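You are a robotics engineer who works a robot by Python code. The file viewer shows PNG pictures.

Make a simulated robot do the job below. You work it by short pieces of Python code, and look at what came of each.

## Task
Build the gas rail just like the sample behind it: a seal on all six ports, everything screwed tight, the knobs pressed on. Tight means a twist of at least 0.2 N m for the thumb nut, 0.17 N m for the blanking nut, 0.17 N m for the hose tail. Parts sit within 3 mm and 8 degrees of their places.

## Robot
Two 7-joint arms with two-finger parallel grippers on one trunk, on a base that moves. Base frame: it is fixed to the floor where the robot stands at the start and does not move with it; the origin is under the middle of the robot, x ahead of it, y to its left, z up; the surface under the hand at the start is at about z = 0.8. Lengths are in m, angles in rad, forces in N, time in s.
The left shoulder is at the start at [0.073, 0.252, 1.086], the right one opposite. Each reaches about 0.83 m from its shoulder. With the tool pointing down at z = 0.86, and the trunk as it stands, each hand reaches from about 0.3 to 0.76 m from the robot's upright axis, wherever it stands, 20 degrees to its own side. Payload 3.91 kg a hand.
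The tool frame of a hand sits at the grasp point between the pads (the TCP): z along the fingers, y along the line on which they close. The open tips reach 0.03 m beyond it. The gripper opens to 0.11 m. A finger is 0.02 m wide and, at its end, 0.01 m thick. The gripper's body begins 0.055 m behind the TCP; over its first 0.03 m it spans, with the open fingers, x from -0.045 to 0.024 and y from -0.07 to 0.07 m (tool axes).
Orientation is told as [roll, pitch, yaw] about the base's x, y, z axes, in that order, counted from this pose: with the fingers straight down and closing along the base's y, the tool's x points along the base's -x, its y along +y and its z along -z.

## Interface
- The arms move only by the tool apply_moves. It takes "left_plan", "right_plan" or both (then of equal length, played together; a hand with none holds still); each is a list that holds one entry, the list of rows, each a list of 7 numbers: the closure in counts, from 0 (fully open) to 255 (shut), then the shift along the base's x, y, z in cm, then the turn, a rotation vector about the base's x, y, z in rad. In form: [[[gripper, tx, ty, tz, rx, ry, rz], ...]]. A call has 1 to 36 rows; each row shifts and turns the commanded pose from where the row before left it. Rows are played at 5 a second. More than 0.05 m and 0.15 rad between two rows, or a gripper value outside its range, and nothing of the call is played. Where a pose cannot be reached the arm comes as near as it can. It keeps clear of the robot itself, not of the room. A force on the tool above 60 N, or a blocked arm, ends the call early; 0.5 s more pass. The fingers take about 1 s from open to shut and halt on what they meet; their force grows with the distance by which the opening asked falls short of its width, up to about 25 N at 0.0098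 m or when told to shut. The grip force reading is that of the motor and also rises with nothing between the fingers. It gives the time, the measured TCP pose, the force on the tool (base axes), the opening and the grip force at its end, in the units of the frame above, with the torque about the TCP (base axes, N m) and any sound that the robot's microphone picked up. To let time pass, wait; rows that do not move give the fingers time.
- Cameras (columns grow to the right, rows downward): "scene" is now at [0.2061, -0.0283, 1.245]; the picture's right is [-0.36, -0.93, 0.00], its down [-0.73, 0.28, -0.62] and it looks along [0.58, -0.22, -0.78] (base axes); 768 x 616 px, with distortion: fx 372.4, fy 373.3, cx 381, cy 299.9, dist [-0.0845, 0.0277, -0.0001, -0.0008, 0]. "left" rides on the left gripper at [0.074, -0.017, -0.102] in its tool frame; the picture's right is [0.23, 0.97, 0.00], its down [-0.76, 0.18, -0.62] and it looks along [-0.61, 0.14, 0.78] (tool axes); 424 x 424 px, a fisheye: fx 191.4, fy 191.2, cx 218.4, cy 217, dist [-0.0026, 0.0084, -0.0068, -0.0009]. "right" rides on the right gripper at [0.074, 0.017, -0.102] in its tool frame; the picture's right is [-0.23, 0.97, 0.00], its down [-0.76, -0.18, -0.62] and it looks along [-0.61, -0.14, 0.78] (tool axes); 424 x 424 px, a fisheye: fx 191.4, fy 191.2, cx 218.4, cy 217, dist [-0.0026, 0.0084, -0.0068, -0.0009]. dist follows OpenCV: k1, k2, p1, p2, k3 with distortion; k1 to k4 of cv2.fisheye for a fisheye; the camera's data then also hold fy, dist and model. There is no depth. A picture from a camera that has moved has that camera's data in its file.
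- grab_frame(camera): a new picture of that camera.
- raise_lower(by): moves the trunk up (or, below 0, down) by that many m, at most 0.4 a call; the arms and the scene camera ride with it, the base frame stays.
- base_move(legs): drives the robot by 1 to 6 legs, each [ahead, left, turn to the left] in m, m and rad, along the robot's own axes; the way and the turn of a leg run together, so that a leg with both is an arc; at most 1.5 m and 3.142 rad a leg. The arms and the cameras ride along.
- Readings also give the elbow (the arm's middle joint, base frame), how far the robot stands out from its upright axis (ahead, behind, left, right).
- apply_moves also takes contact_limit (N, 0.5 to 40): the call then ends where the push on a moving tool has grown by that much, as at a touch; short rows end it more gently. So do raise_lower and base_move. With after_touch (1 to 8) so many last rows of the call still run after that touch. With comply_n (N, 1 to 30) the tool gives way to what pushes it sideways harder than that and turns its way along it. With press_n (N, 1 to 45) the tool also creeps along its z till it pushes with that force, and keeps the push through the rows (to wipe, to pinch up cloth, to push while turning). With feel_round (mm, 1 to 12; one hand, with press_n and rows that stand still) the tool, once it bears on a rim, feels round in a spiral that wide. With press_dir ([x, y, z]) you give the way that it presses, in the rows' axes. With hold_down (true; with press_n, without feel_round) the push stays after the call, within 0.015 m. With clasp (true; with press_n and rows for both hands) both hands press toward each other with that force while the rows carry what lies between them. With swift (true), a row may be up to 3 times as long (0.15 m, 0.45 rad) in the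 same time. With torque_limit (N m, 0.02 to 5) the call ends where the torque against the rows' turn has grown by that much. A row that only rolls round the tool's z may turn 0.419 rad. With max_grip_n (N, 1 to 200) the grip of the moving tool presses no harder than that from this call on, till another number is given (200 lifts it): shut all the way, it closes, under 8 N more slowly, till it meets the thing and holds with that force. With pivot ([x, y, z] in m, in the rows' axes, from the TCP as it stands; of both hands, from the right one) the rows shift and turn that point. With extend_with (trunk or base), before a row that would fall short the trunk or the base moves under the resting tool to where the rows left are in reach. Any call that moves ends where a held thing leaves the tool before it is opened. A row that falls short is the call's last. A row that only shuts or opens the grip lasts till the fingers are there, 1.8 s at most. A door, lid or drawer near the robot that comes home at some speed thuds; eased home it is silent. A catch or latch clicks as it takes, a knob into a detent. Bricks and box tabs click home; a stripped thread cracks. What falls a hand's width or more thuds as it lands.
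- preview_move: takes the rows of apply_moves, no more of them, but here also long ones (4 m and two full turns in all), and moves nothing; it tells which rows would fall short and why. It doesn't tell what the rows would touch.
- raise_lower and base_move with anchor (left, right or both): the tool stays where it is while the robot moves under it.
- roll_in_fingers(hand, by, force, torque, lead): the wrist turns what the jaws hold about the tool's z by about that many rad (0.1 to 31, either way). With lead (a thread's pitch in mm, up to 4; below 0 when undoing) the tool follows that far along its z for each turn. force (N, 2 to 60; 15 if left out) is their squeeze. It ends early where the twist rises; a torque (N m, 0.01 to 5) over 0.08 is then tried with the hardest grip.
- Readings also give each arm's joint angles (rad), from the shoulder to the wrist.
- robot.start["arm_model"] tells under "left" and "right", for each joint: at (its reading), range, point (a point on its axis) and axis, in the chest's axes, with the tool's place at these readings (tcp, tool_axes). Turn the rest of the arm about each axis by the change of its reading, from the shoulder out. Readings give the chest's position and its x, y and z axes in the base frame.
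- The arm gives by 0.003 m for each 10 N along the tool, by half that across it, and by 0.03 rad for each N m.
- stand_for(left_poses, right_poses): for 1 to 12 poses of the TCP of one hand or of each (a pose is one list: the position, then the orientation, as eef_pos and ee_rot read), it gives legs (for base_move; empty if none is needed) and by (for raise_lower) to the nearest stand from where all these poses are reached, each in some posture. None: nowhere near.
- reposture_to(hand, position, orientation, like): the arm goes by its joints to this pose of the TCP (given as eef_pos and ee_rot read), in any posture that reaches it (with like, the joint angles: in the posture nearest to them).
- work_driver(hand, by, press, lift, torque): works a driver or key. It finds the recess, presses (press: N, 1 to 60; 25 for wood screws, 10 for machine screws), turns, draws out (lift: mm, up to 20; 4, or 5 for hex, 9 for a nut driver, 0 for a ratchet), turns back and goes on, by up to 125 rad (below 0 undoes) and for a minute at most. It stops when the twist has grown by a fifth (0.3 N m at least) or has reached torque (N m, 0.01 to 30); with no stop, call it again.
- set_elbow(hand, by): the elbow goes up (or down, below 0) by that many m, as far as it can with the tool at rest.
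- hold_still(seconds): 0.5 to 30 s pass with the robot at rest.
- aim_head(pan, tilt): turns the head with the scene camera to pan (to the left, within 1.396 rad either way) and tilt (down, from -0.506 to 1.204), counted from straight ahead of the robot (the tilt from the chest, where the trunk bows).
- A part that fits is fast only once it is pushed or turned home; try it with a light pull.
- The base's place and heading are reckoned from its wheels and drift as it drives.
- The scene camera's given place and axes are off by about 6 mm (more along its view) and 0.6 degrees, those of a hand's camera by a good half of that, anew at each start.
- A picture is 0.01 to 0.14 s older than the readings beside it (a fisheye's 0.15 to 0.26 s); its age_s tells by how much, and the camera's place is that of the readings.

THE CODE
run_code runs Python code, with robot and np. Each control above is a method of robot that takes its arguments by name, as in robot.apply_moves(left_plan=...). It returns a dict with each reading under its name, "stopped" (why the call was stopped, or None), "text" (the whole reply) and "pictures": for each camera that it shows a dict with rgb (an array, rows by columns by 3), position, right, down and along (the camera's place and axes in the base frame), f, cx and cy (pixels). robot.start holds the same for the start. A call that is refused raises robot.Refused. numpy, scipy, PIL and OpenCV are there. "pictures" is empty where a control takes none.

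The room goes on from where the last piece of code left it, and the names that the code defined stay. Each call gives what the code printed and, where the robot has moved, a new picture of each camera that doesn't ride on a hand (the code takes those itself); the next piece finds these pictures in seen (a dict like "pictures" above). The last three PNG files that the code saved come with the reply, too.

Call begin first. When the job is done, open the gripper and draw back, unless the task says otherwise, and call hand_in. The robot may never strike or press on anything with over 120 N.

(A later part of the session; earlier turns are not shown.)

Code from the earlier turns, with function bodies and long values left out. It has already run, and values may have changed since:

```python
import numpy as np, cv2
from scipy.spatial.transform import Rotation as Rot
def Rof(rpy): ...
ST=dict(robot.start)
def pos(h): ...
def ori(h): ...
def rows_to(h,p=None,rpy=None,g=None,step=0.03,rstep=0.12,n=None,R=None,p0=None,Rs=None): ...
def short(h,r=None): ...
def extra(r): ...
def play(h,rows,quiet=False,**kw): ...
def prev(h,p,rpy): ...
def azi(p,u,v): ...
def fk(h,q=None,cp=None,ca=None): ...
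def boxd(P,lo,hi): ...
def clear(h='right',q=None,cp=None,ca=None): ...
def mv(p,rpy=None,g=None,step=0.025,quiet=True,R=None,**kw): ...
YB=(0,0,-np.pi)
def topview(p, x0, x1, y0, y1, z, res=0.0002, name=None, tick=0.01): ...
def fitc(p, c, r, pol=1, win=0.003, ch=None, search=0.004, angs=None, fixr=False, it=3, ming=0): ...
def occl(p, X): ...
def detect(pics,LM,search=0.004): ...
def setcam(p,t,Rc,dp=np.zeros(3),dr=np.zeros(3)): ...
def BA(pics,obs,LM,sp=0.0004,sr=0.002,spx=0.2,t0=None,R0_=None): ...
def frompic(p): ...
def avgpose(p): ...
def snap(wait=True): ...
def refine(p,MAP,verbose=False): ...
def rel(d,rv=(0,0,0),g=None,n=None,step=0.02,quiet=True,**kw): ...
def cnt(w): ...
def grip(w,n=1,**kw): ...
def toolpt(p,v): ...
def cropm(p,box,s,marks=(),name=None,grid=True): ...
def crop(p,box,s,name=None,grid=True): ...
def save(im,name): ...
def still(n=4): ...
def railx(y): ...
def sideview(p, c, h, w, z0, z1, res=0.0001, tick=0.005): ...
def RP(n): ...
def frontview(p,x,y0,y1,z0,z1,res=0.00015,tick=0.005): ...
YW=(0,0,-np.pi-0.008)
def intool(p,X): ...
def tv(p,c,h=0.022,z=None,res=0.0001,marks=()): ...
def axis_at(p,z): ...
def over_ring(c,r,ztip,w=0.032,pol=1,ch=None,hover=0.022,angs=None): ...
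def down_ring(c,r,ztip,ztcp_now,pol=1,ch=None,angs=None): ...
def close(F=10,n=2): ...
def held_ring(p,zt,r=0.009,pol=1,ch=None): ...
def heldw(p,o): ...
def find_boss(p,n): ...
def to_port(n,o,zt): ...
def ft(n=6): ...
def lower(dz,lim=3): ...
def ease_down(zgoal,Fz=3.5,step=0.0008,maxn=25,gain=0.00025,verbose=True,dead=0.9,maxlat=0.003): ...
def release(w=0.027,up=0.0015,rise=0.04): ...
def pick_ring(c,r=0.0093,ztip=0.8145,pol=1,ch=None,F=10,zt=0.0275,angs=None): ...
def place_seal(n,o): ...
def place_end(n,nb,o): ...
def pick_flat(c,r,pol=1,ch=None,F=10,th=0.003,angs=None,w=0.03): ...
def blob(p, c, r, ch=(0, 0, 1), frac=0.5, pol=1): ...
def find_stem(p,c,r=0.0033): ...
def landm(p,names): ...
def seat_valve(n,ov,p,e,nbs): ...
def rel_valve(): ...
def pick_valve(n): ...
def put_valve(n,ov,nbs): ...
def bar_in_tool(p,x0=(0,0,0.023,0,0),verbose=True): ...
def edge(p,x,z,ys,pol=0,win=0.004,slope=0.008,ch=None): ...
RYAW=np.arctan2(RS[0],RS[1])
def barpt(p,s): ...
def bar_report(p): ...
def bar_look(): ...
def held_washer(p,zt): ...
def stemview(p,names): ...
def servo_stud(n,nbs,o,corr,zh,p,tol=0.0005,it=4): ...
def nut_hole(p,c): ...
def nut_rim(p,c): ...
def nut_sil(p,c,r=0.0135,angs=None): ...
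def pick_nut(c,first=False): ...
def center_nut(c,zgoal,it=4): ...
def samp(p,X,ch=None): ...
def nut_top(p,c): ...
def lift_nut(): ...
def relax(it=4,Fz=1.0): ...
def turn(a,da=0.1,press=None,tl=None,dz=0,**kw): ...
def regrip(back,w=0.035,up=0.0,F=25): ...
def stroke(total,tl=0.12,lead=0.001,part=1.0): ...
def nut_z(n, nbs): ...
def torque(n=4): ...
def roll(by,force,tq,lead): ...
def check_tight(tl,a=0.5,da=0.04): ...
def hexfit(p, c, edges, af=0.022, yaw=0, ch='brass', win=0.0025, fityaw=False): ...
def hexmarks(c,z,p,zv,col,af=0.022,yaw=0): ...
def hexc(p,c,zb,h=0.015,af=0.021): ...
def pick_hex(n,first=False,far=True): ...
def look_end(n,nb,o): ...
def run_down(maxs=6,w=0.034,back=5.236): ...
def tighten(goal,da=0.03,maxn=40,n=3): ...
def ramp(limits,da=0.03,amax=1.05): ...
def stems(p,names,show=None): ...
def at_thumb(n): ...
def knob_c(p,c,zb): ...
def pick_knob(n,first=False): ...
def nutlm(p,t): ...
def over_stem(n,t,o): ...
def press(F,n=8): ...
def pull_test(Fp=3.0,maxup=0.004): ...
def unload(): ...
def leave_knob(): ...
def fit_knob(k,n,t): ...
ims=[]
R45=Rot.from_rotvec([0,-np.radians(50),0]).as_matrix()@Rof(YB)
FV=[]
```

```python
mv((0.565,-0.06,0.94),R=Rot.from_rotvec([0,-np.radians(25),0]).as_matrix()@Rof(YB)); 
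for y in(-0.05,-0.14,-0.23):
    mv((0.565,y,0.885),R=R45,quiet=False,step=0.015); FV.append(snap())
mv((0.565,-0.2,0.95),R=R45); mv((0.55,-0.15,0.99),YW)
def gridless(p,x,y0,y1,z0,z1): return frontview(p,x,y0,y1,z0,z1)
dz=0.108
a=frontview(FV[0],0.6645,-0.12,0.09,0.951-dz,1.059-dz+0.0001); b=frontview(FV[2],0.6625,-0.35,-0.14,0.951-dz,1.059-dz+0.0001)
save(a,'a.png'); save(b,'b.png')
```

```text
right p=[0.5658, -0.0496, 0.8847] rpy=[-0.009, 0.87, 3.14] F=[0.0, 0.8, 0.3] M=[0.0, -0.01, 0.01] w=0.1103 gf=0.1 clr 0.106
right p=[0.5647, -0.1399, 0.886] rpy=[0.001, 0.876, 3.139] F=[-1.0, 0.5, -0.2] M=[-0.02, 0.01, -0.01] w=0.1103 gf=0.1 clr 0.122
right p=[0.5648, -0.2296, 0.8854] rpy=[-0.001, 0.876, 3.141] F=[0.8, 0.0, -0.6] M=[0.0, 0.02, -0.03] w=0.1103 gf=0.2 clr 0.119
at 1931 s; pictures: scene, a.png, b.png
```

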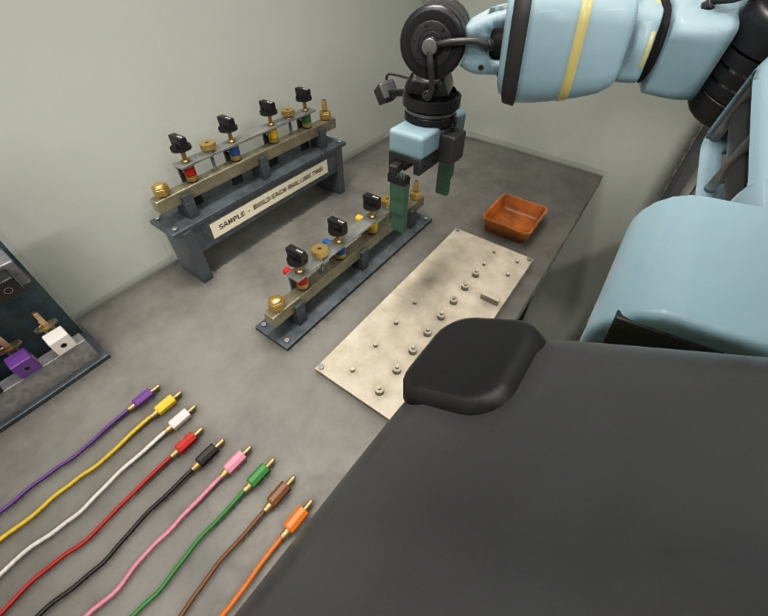

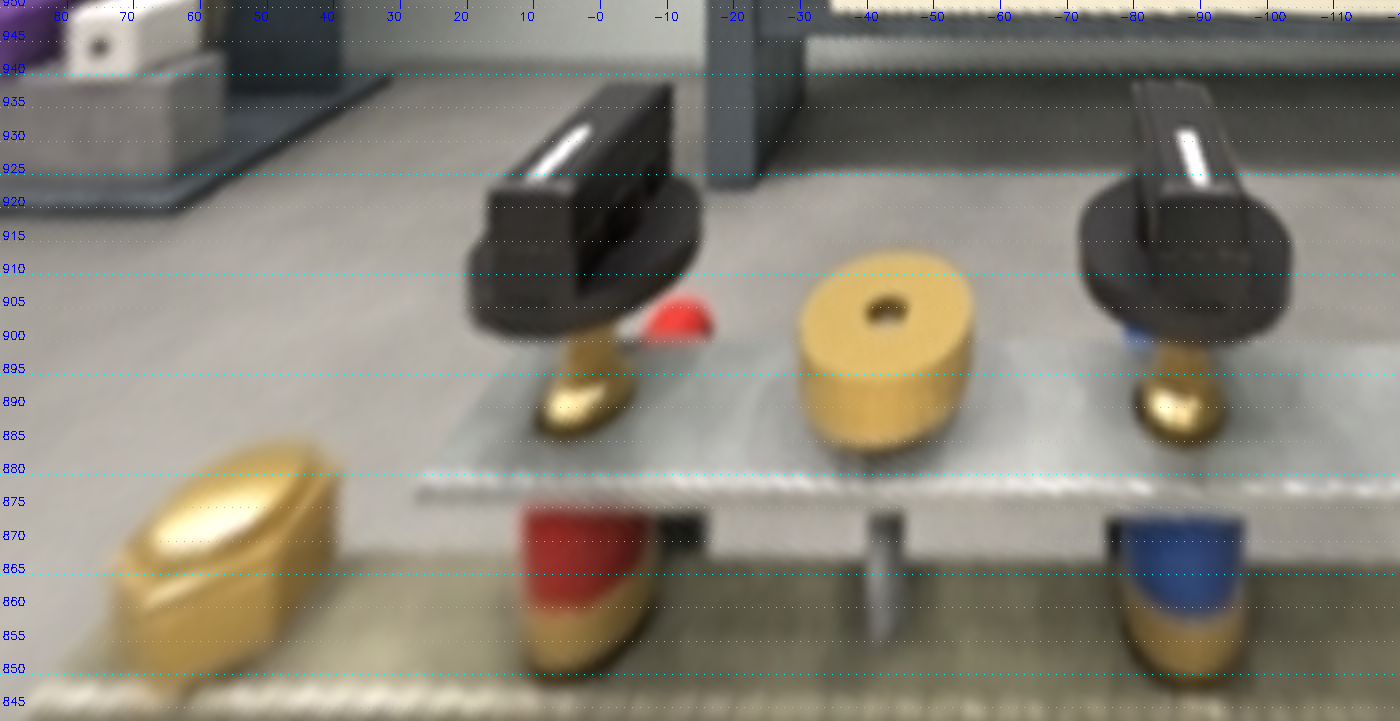

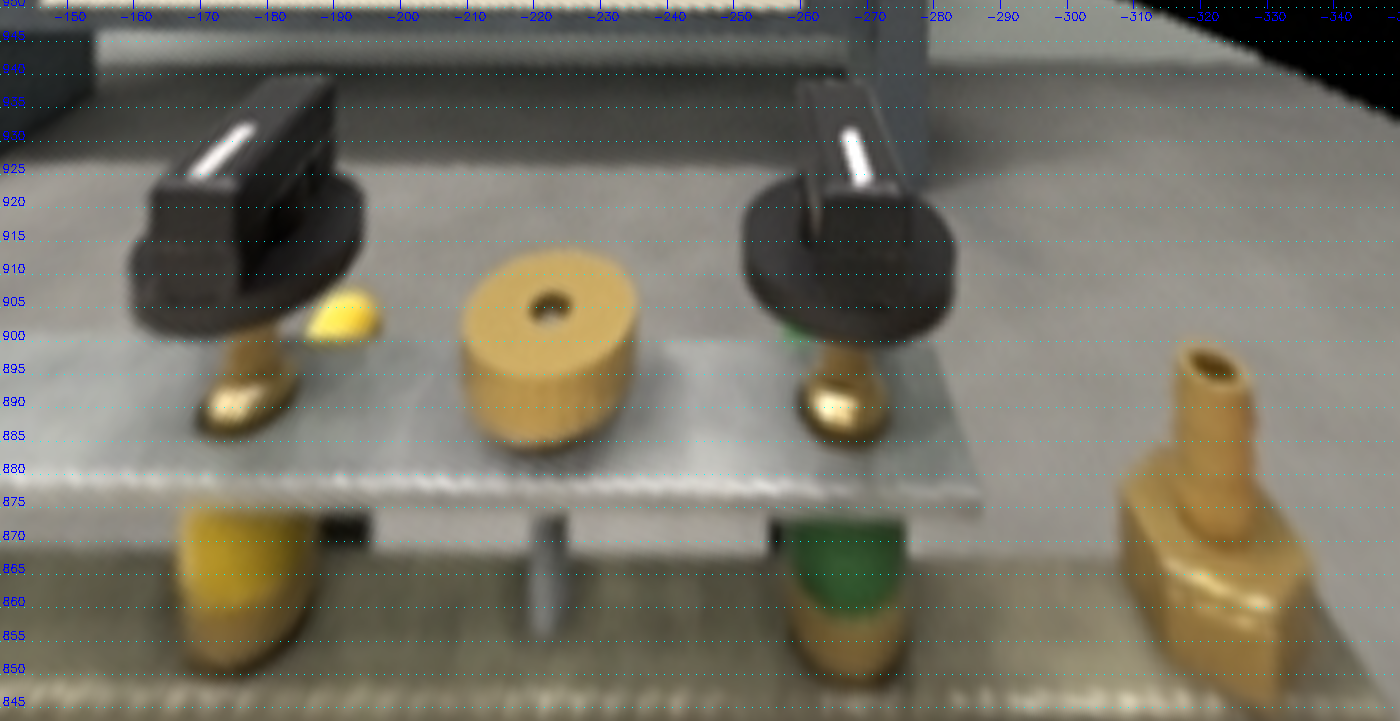

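```python
D_=np.array([0.2385,-0.001,0.108]); SV=[]
mv((0.68,-0.12,1.03),YW); mv((0.76,-0.06,1.02),R=R45)
for q in (FV[0],FV[1],FV[2]):
    mv(q['tcp']+D_,R=R45,step=0.012); SV.append(snap())
mv((0.74,-0.2,1.03),R=R45); mv((0.57,-0.15,1.02),YW,quiet=False)
ims=[]
for a,b in((FV[0],SV[0]),(FV[2],SV[2])):
    ims.append(np.vstack([crop(a,(100,10,380,150),6),crop(b,(100,10,380,150),6)]))
save(ims[0],'a.png'); save(ims[1],'b.png')
for a,b in zip(FV,SV): print(b['tcp']-a['tcp'])
```

```text
right p=[0.5692, -0.1517, 1.0196] rpy=[0.0, 0.002, 3.133] F=[-0.3, 0.5, -0.1] M=[0.02, 0.02, -0.01] w=0.1103 gf=0.1 clr 0.142
[ 0.23737563 -0.00048689  0.1094469 ]
[ 0.23922147 -0.00142661  0.10676643]
[ 0.23886386 -0.00103783  0.10832276]
at 1945 s; pictures: scene, a.png, b.png
```

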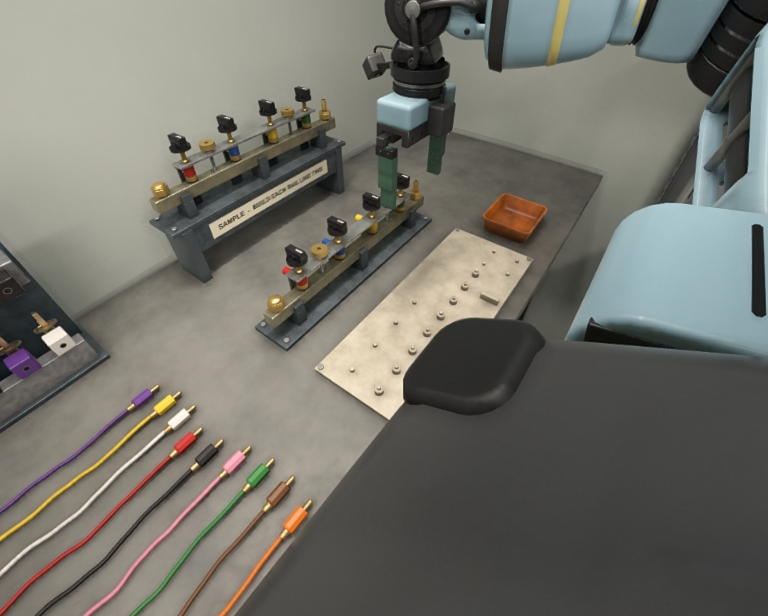

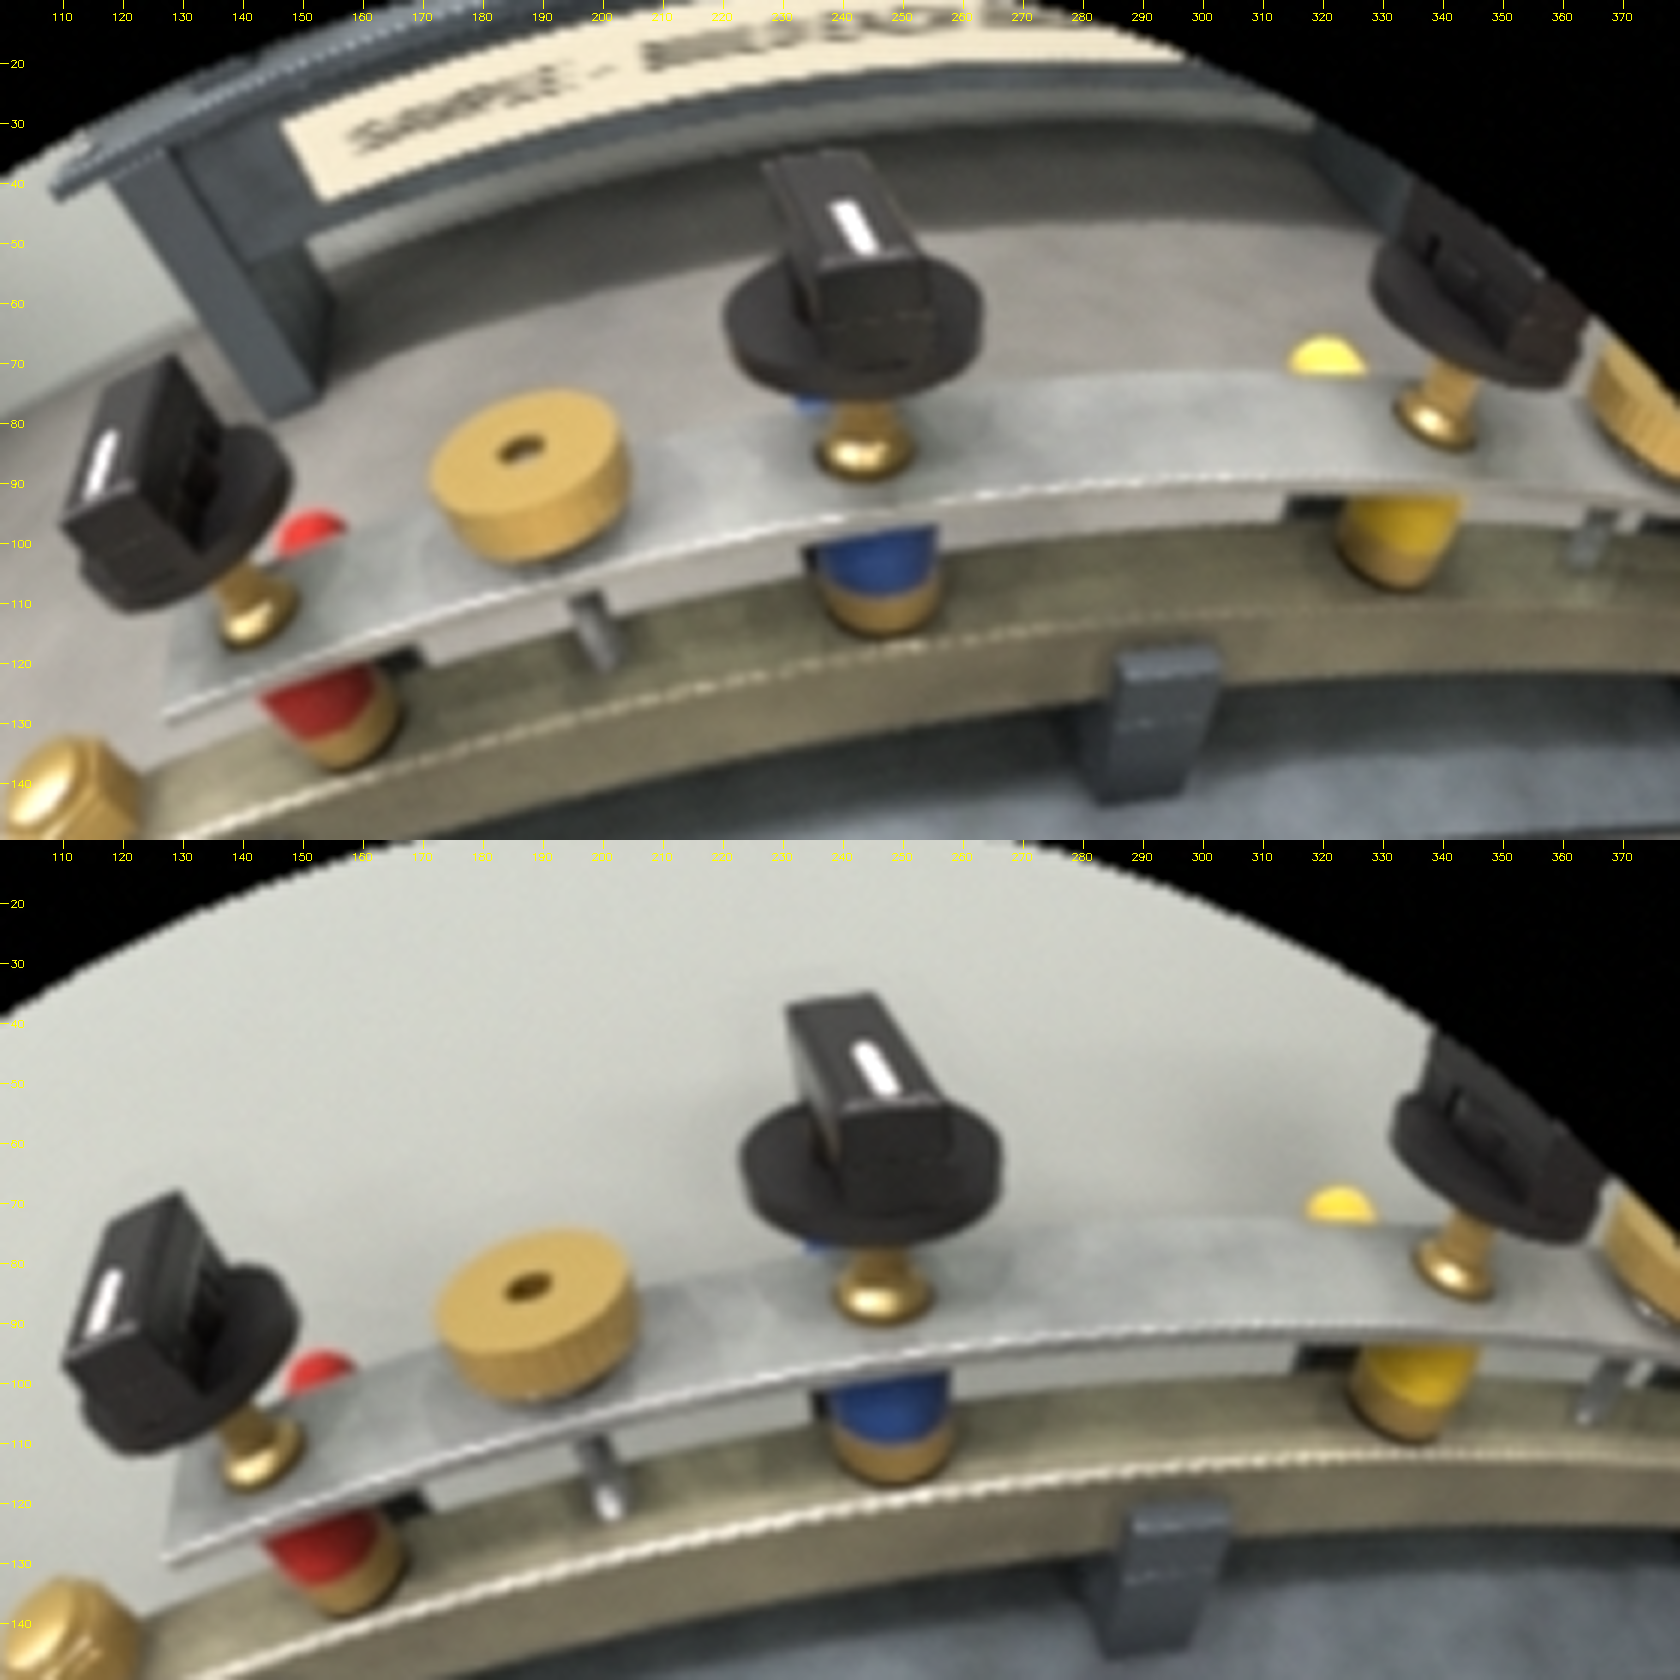

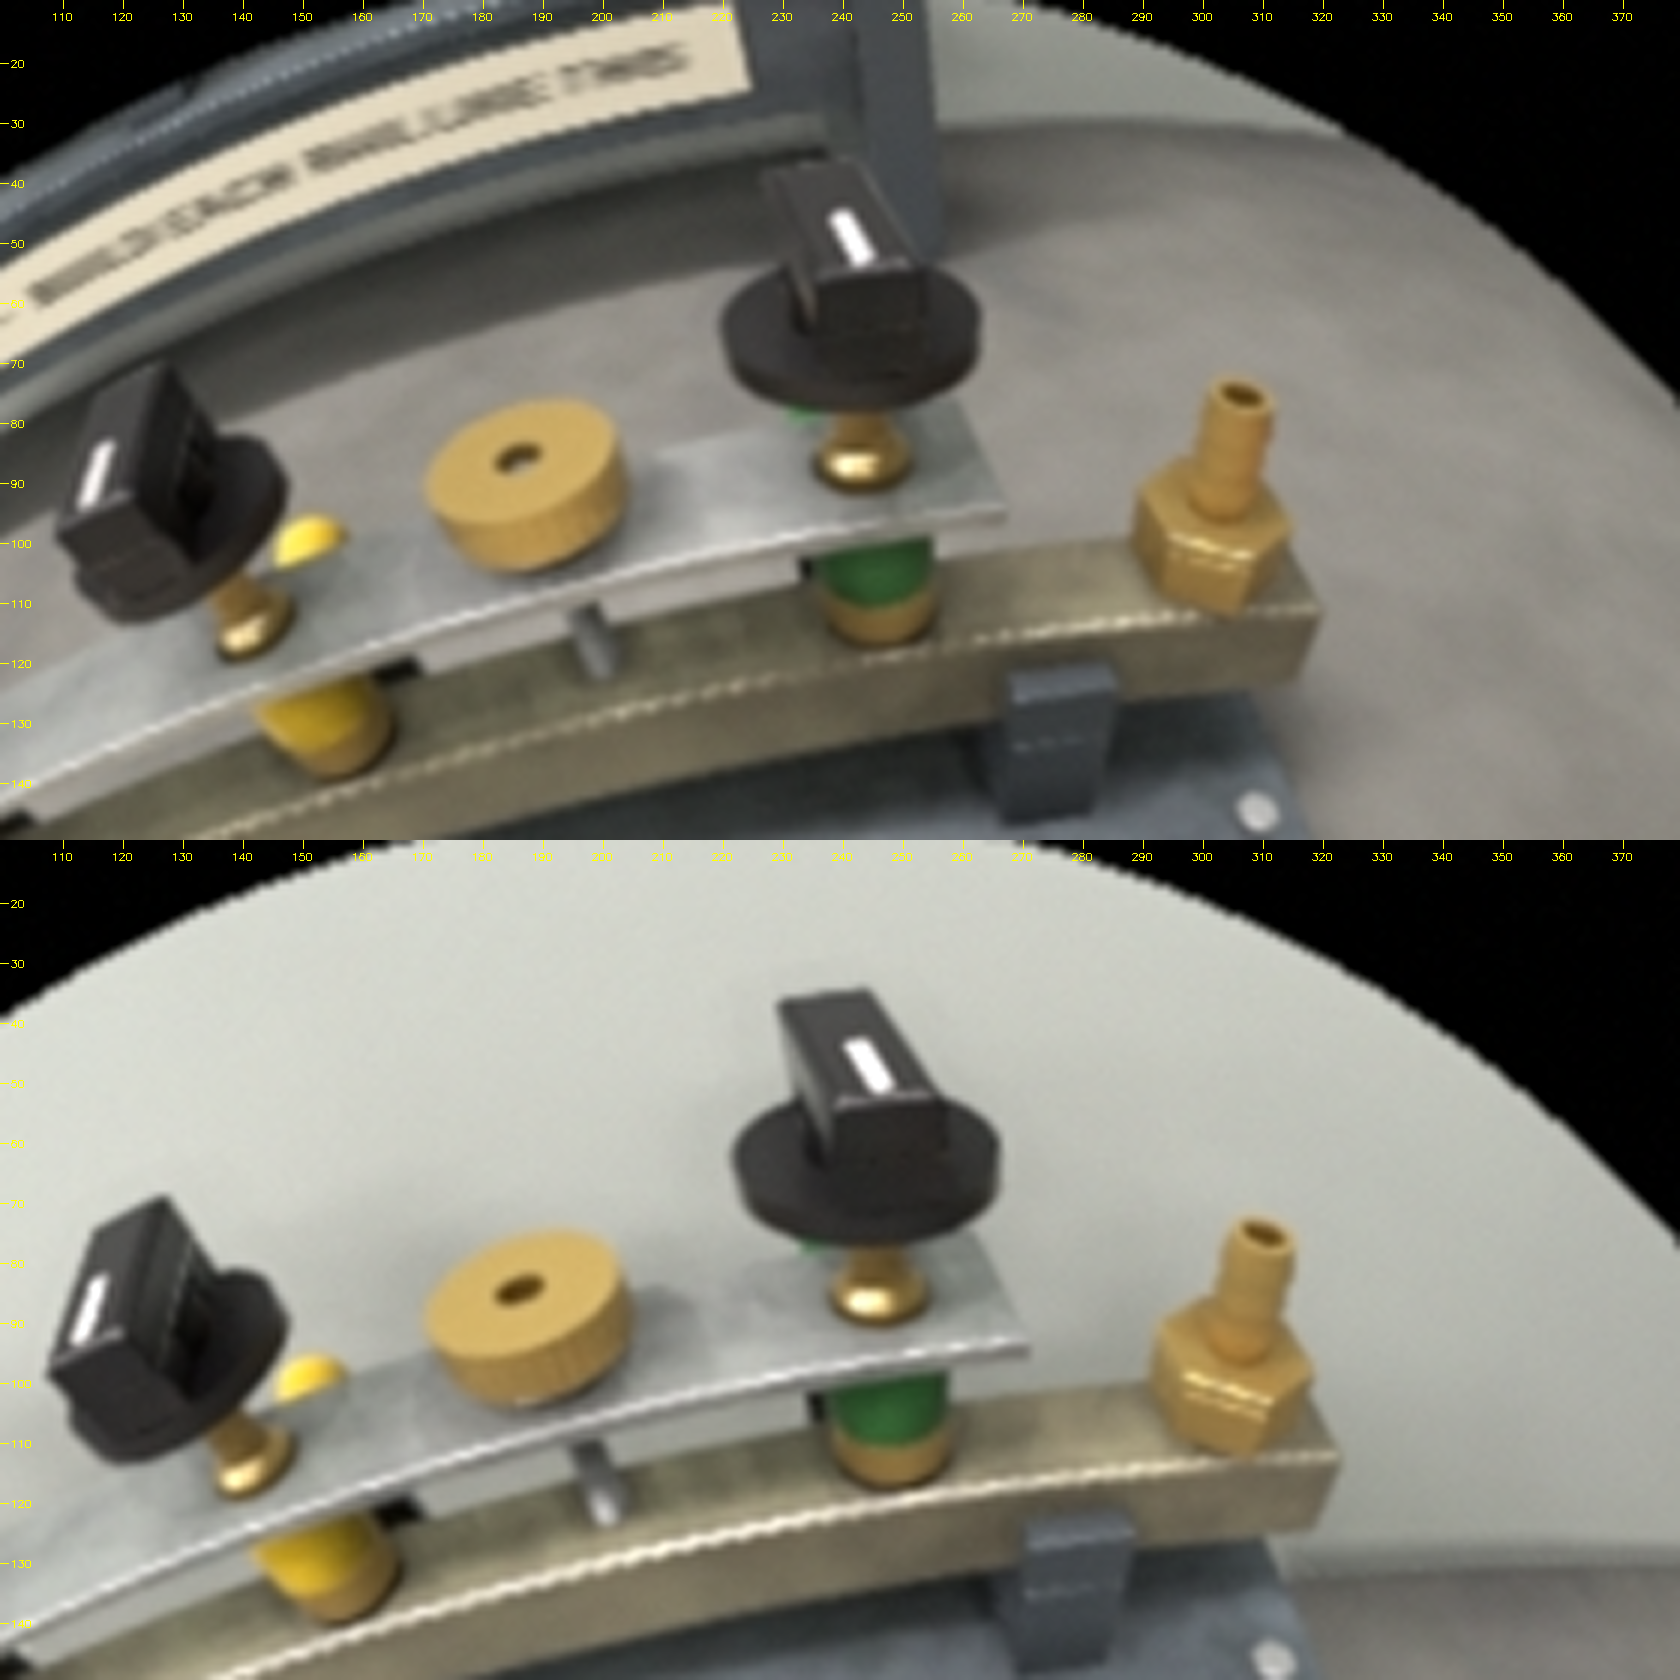

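```python
def recheck_end(n,yaw):
    c=RP(n)+np.array([0.0006,0]); Y=(0,0,yaw)
    mv((0.62,c[1],0.99),YW,g=cnt(0.032)); mv((*c,0.985),Y); mv((*c,0.93),Y,step=0.01,contact_limit=4); p=snap(); d=c-axis_at(p,0.87)[:2]; print(d,ST['right_joint angles'][6])
    rel((d[0],d[1],0)); r=lower(0.018,3)
    if not r['stopped']: r=lower(p['tcp'][2]-0.018-0.8935,3)
    if r['stopped']: print('touched something'); rel((0,0,0.08),step=0.01); return
    play('right',[[255,0,0,0,0,0,0]],True,max_grip_n=200); play('right',[[255,0,0,0,0,0,0]]*3,True); print(short('right'))
    ramp([0.24,0.28],amax=0.4)
    grip(0.032,3); rel((0,0,0.09),step=0.012)
recheck_end('e0',-1.003-2*np.pi/3)
recheck_end('e1',2.148+np.pi/3)
```

```text
[ 0.00100286 -0.00178036] 0.721
lower [0.6665 0.0587 0.9129] free [0.2, -0.5, 0.7]  
lower [0.6672 0.0544 0.8944] free [-0.5, 0.7, -0.4]  
right p=[0.665, 0.0571, 0.8945] rpy=[-0.001, 0.005, -3.09] F=[-0.8, 3.8, -0.1] M=[0.03, 0.02, 0.05] w=0.0214 gf=24.5
limit 0.24 base 0.018 turned 0.020 STOP w 0.0214 M [0.05, -0.02, -0.07] F [0.7, 0.9, 0.1] z 0.8945 [] 
limit 0.28 base -0.033 turned 0.018 STOP w 0.0214 M [0.01, 0.0, -0.08] F [-0.8, -0.1, 0.5] z 0.8945 [] 
[-0.00106919  0.00146754] -0.414
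lower [ 0.6616 -0.3216  0.9115] free [-0.1, -0.1, -0.4]  
lower [ 0.6612 -0.3215  0.8931] free [0.2, -0.1, -0.2]  
right p=[0.6621, -0.3207, 0.8931] rpy=[0.006, 0.008, -3.088] F=[0.4, -0.6, 0.5] M=[-0.05, 0.06, 0.03] w=0.0217 gf=25.6
limit 0.24 base 0.025 turned 0.016 STOP w 0.0217 M [0.04, 0.01, -0.09] F [-0.2, -0.5, 0.0] z 0.8931 [] 
limit 0.28 base -0.013 turned 0.018 STOP w 0.0217 M [0.01, -0.03, -0.07] F [-0.9, -0.2, -0.3] z 0.8931 []
at 1998 s; pictures: scene
```

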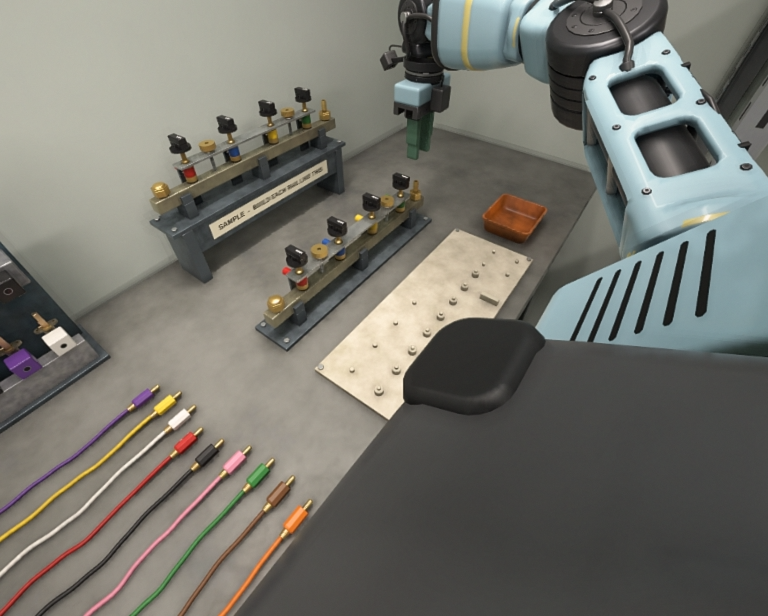

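```python
import inspect
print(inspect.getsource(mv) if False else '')
r = mv((0.55,-0.15,1.03),YW,g=0)
try:
    print(r['text'][:1500])
except Exception as e:
    print(r)
```

```text
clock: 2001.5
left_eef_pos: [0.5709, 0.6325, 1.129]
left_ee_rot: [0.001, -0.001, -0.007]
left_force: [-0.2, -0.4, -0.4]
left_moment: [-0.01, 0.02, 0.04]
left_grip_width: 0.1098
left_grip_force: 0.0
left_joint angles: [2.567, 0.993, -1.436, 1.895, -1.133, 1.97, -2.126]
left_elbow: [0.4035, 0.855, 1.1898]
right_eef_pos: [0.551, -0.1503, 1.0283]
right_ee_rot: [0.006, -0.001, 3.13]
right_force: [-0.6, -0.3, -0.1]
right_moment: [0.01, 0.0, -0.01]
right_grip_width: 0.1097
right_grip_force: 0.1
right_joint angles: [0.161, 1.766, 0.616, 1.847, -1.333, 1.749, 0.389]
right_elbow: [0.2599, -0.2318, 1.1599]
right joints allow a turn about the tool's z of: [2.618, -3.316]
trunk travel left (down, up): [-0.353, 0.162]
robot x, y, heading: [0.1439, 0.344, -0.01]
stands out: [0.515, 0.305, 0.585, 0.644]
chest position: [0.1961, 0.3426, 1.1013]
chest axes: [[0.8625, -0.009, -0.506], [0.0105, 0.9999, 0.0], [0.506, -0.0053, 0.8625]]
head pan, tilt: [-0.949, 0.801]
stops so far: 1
at 2001 s; pictures: scene
```

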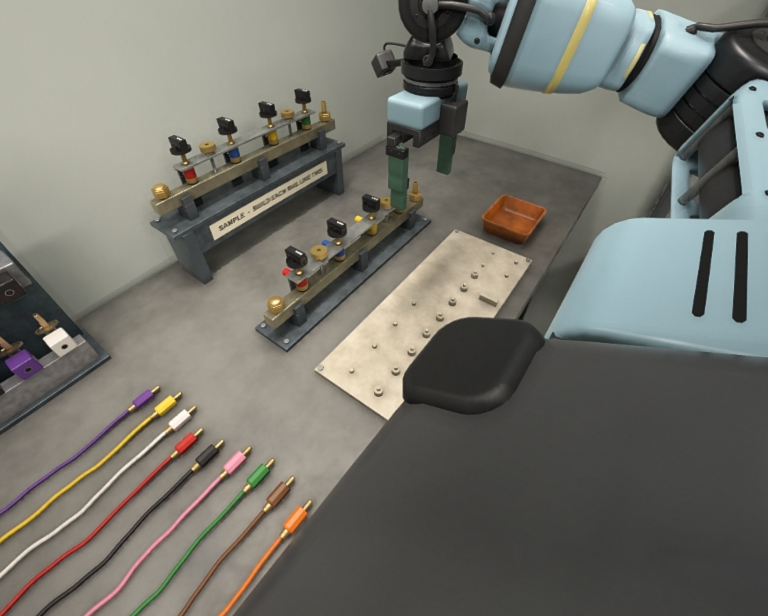

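```python
r = mv((0.50,-0.14,1.06),YW,g=0)
from PIL import Image
p = robot.grab_frame(camera='scene')
im = p['pictures']['scene']['rgb']
Image.fromarray(im[60:380,120:480]).resize((1080,960),Image.LANCZOS).save('final_scene.png')
p2 = robot.grab_frame(camera='right')
Image.fromarray(p2['pictures']['right']['rgb']).resize((848,848),Image.LANCZOS).save('final_right.png')
print(r['right_eef_pos'], r['right_force'], r['right_grip_width'], r['stopped'])
```

```text
[0.4995, -0.14, 1.0593] [0.5, 0.0, 0.6] 0.1097 None
at 2003 s; pictures: scene, final_scene.png, final_right.png
```

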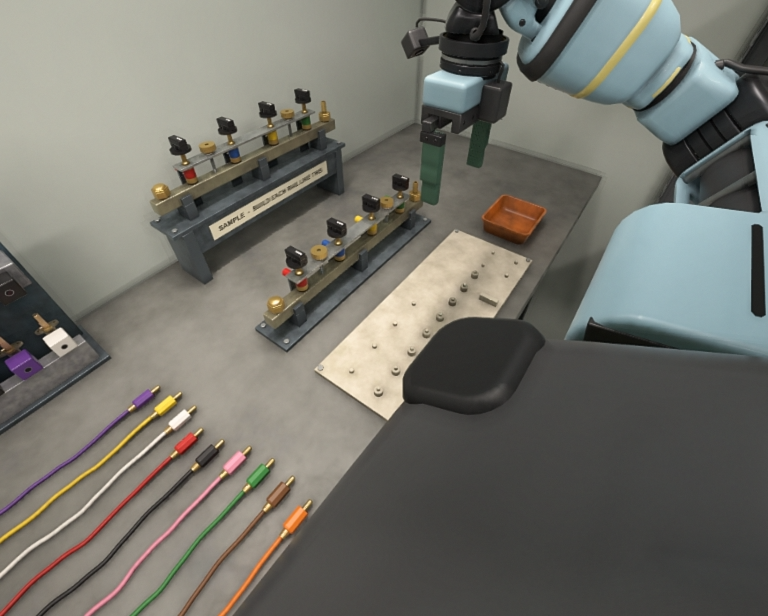

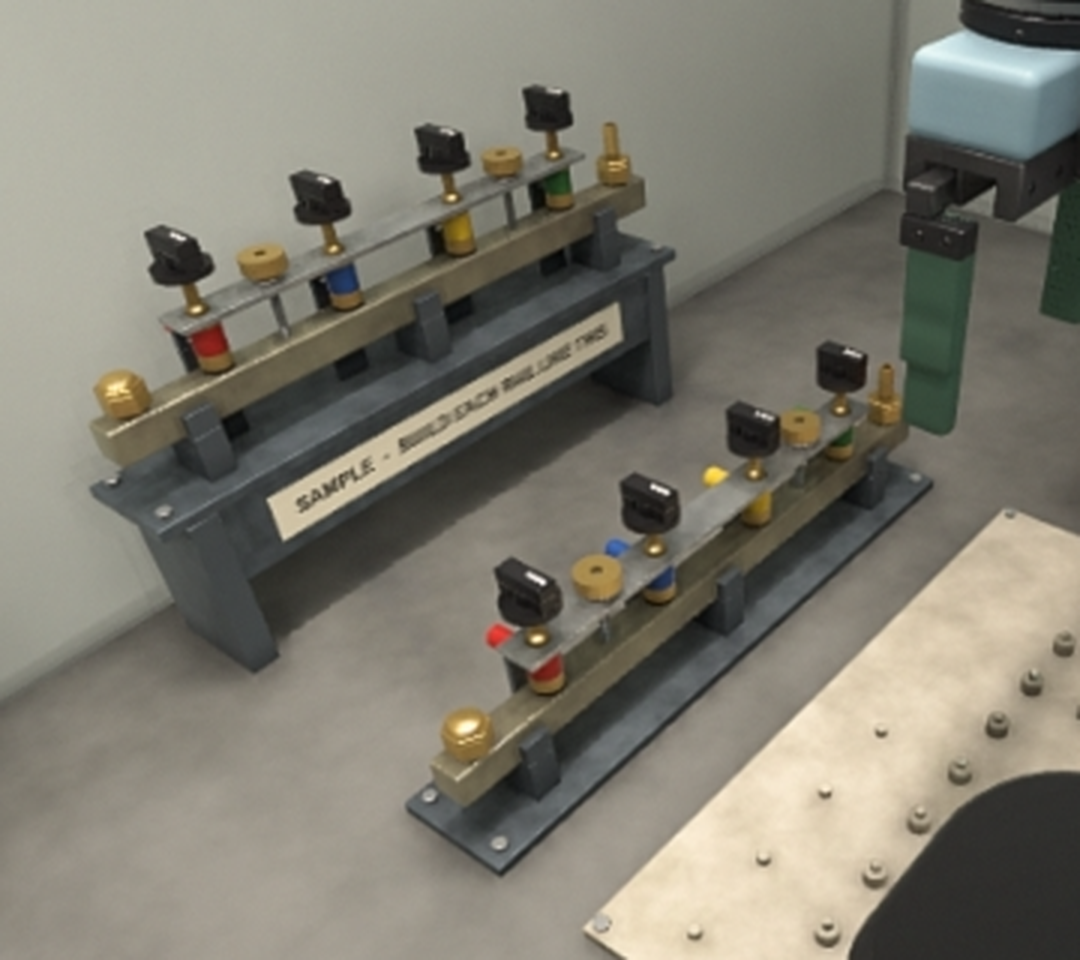

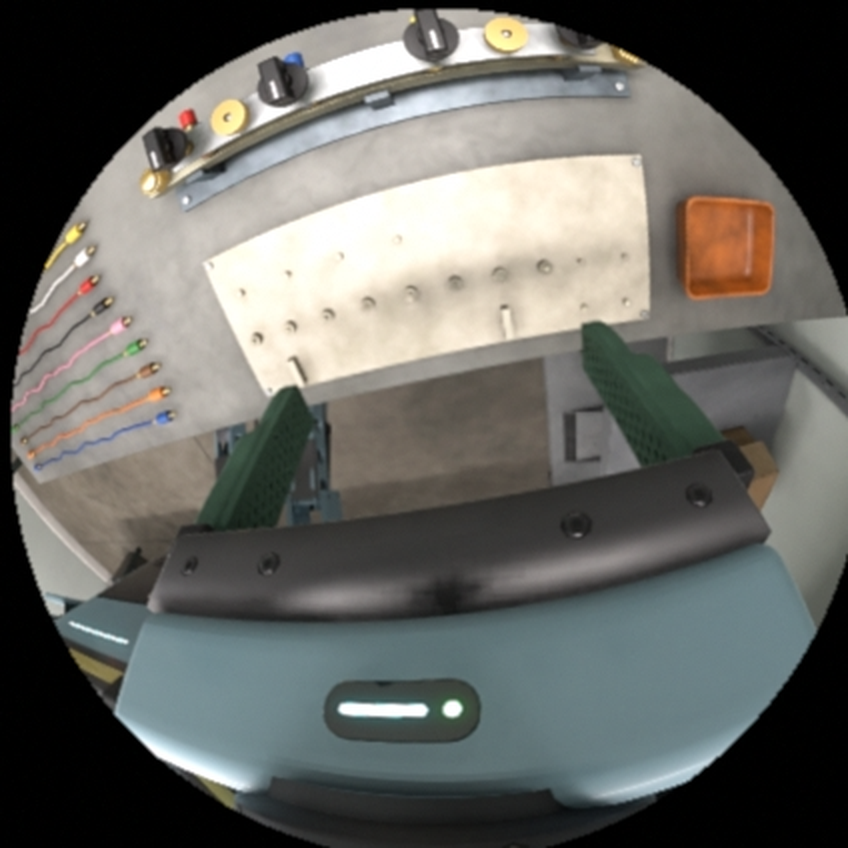

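Request:
hand_in()

```text
Handed in.
```

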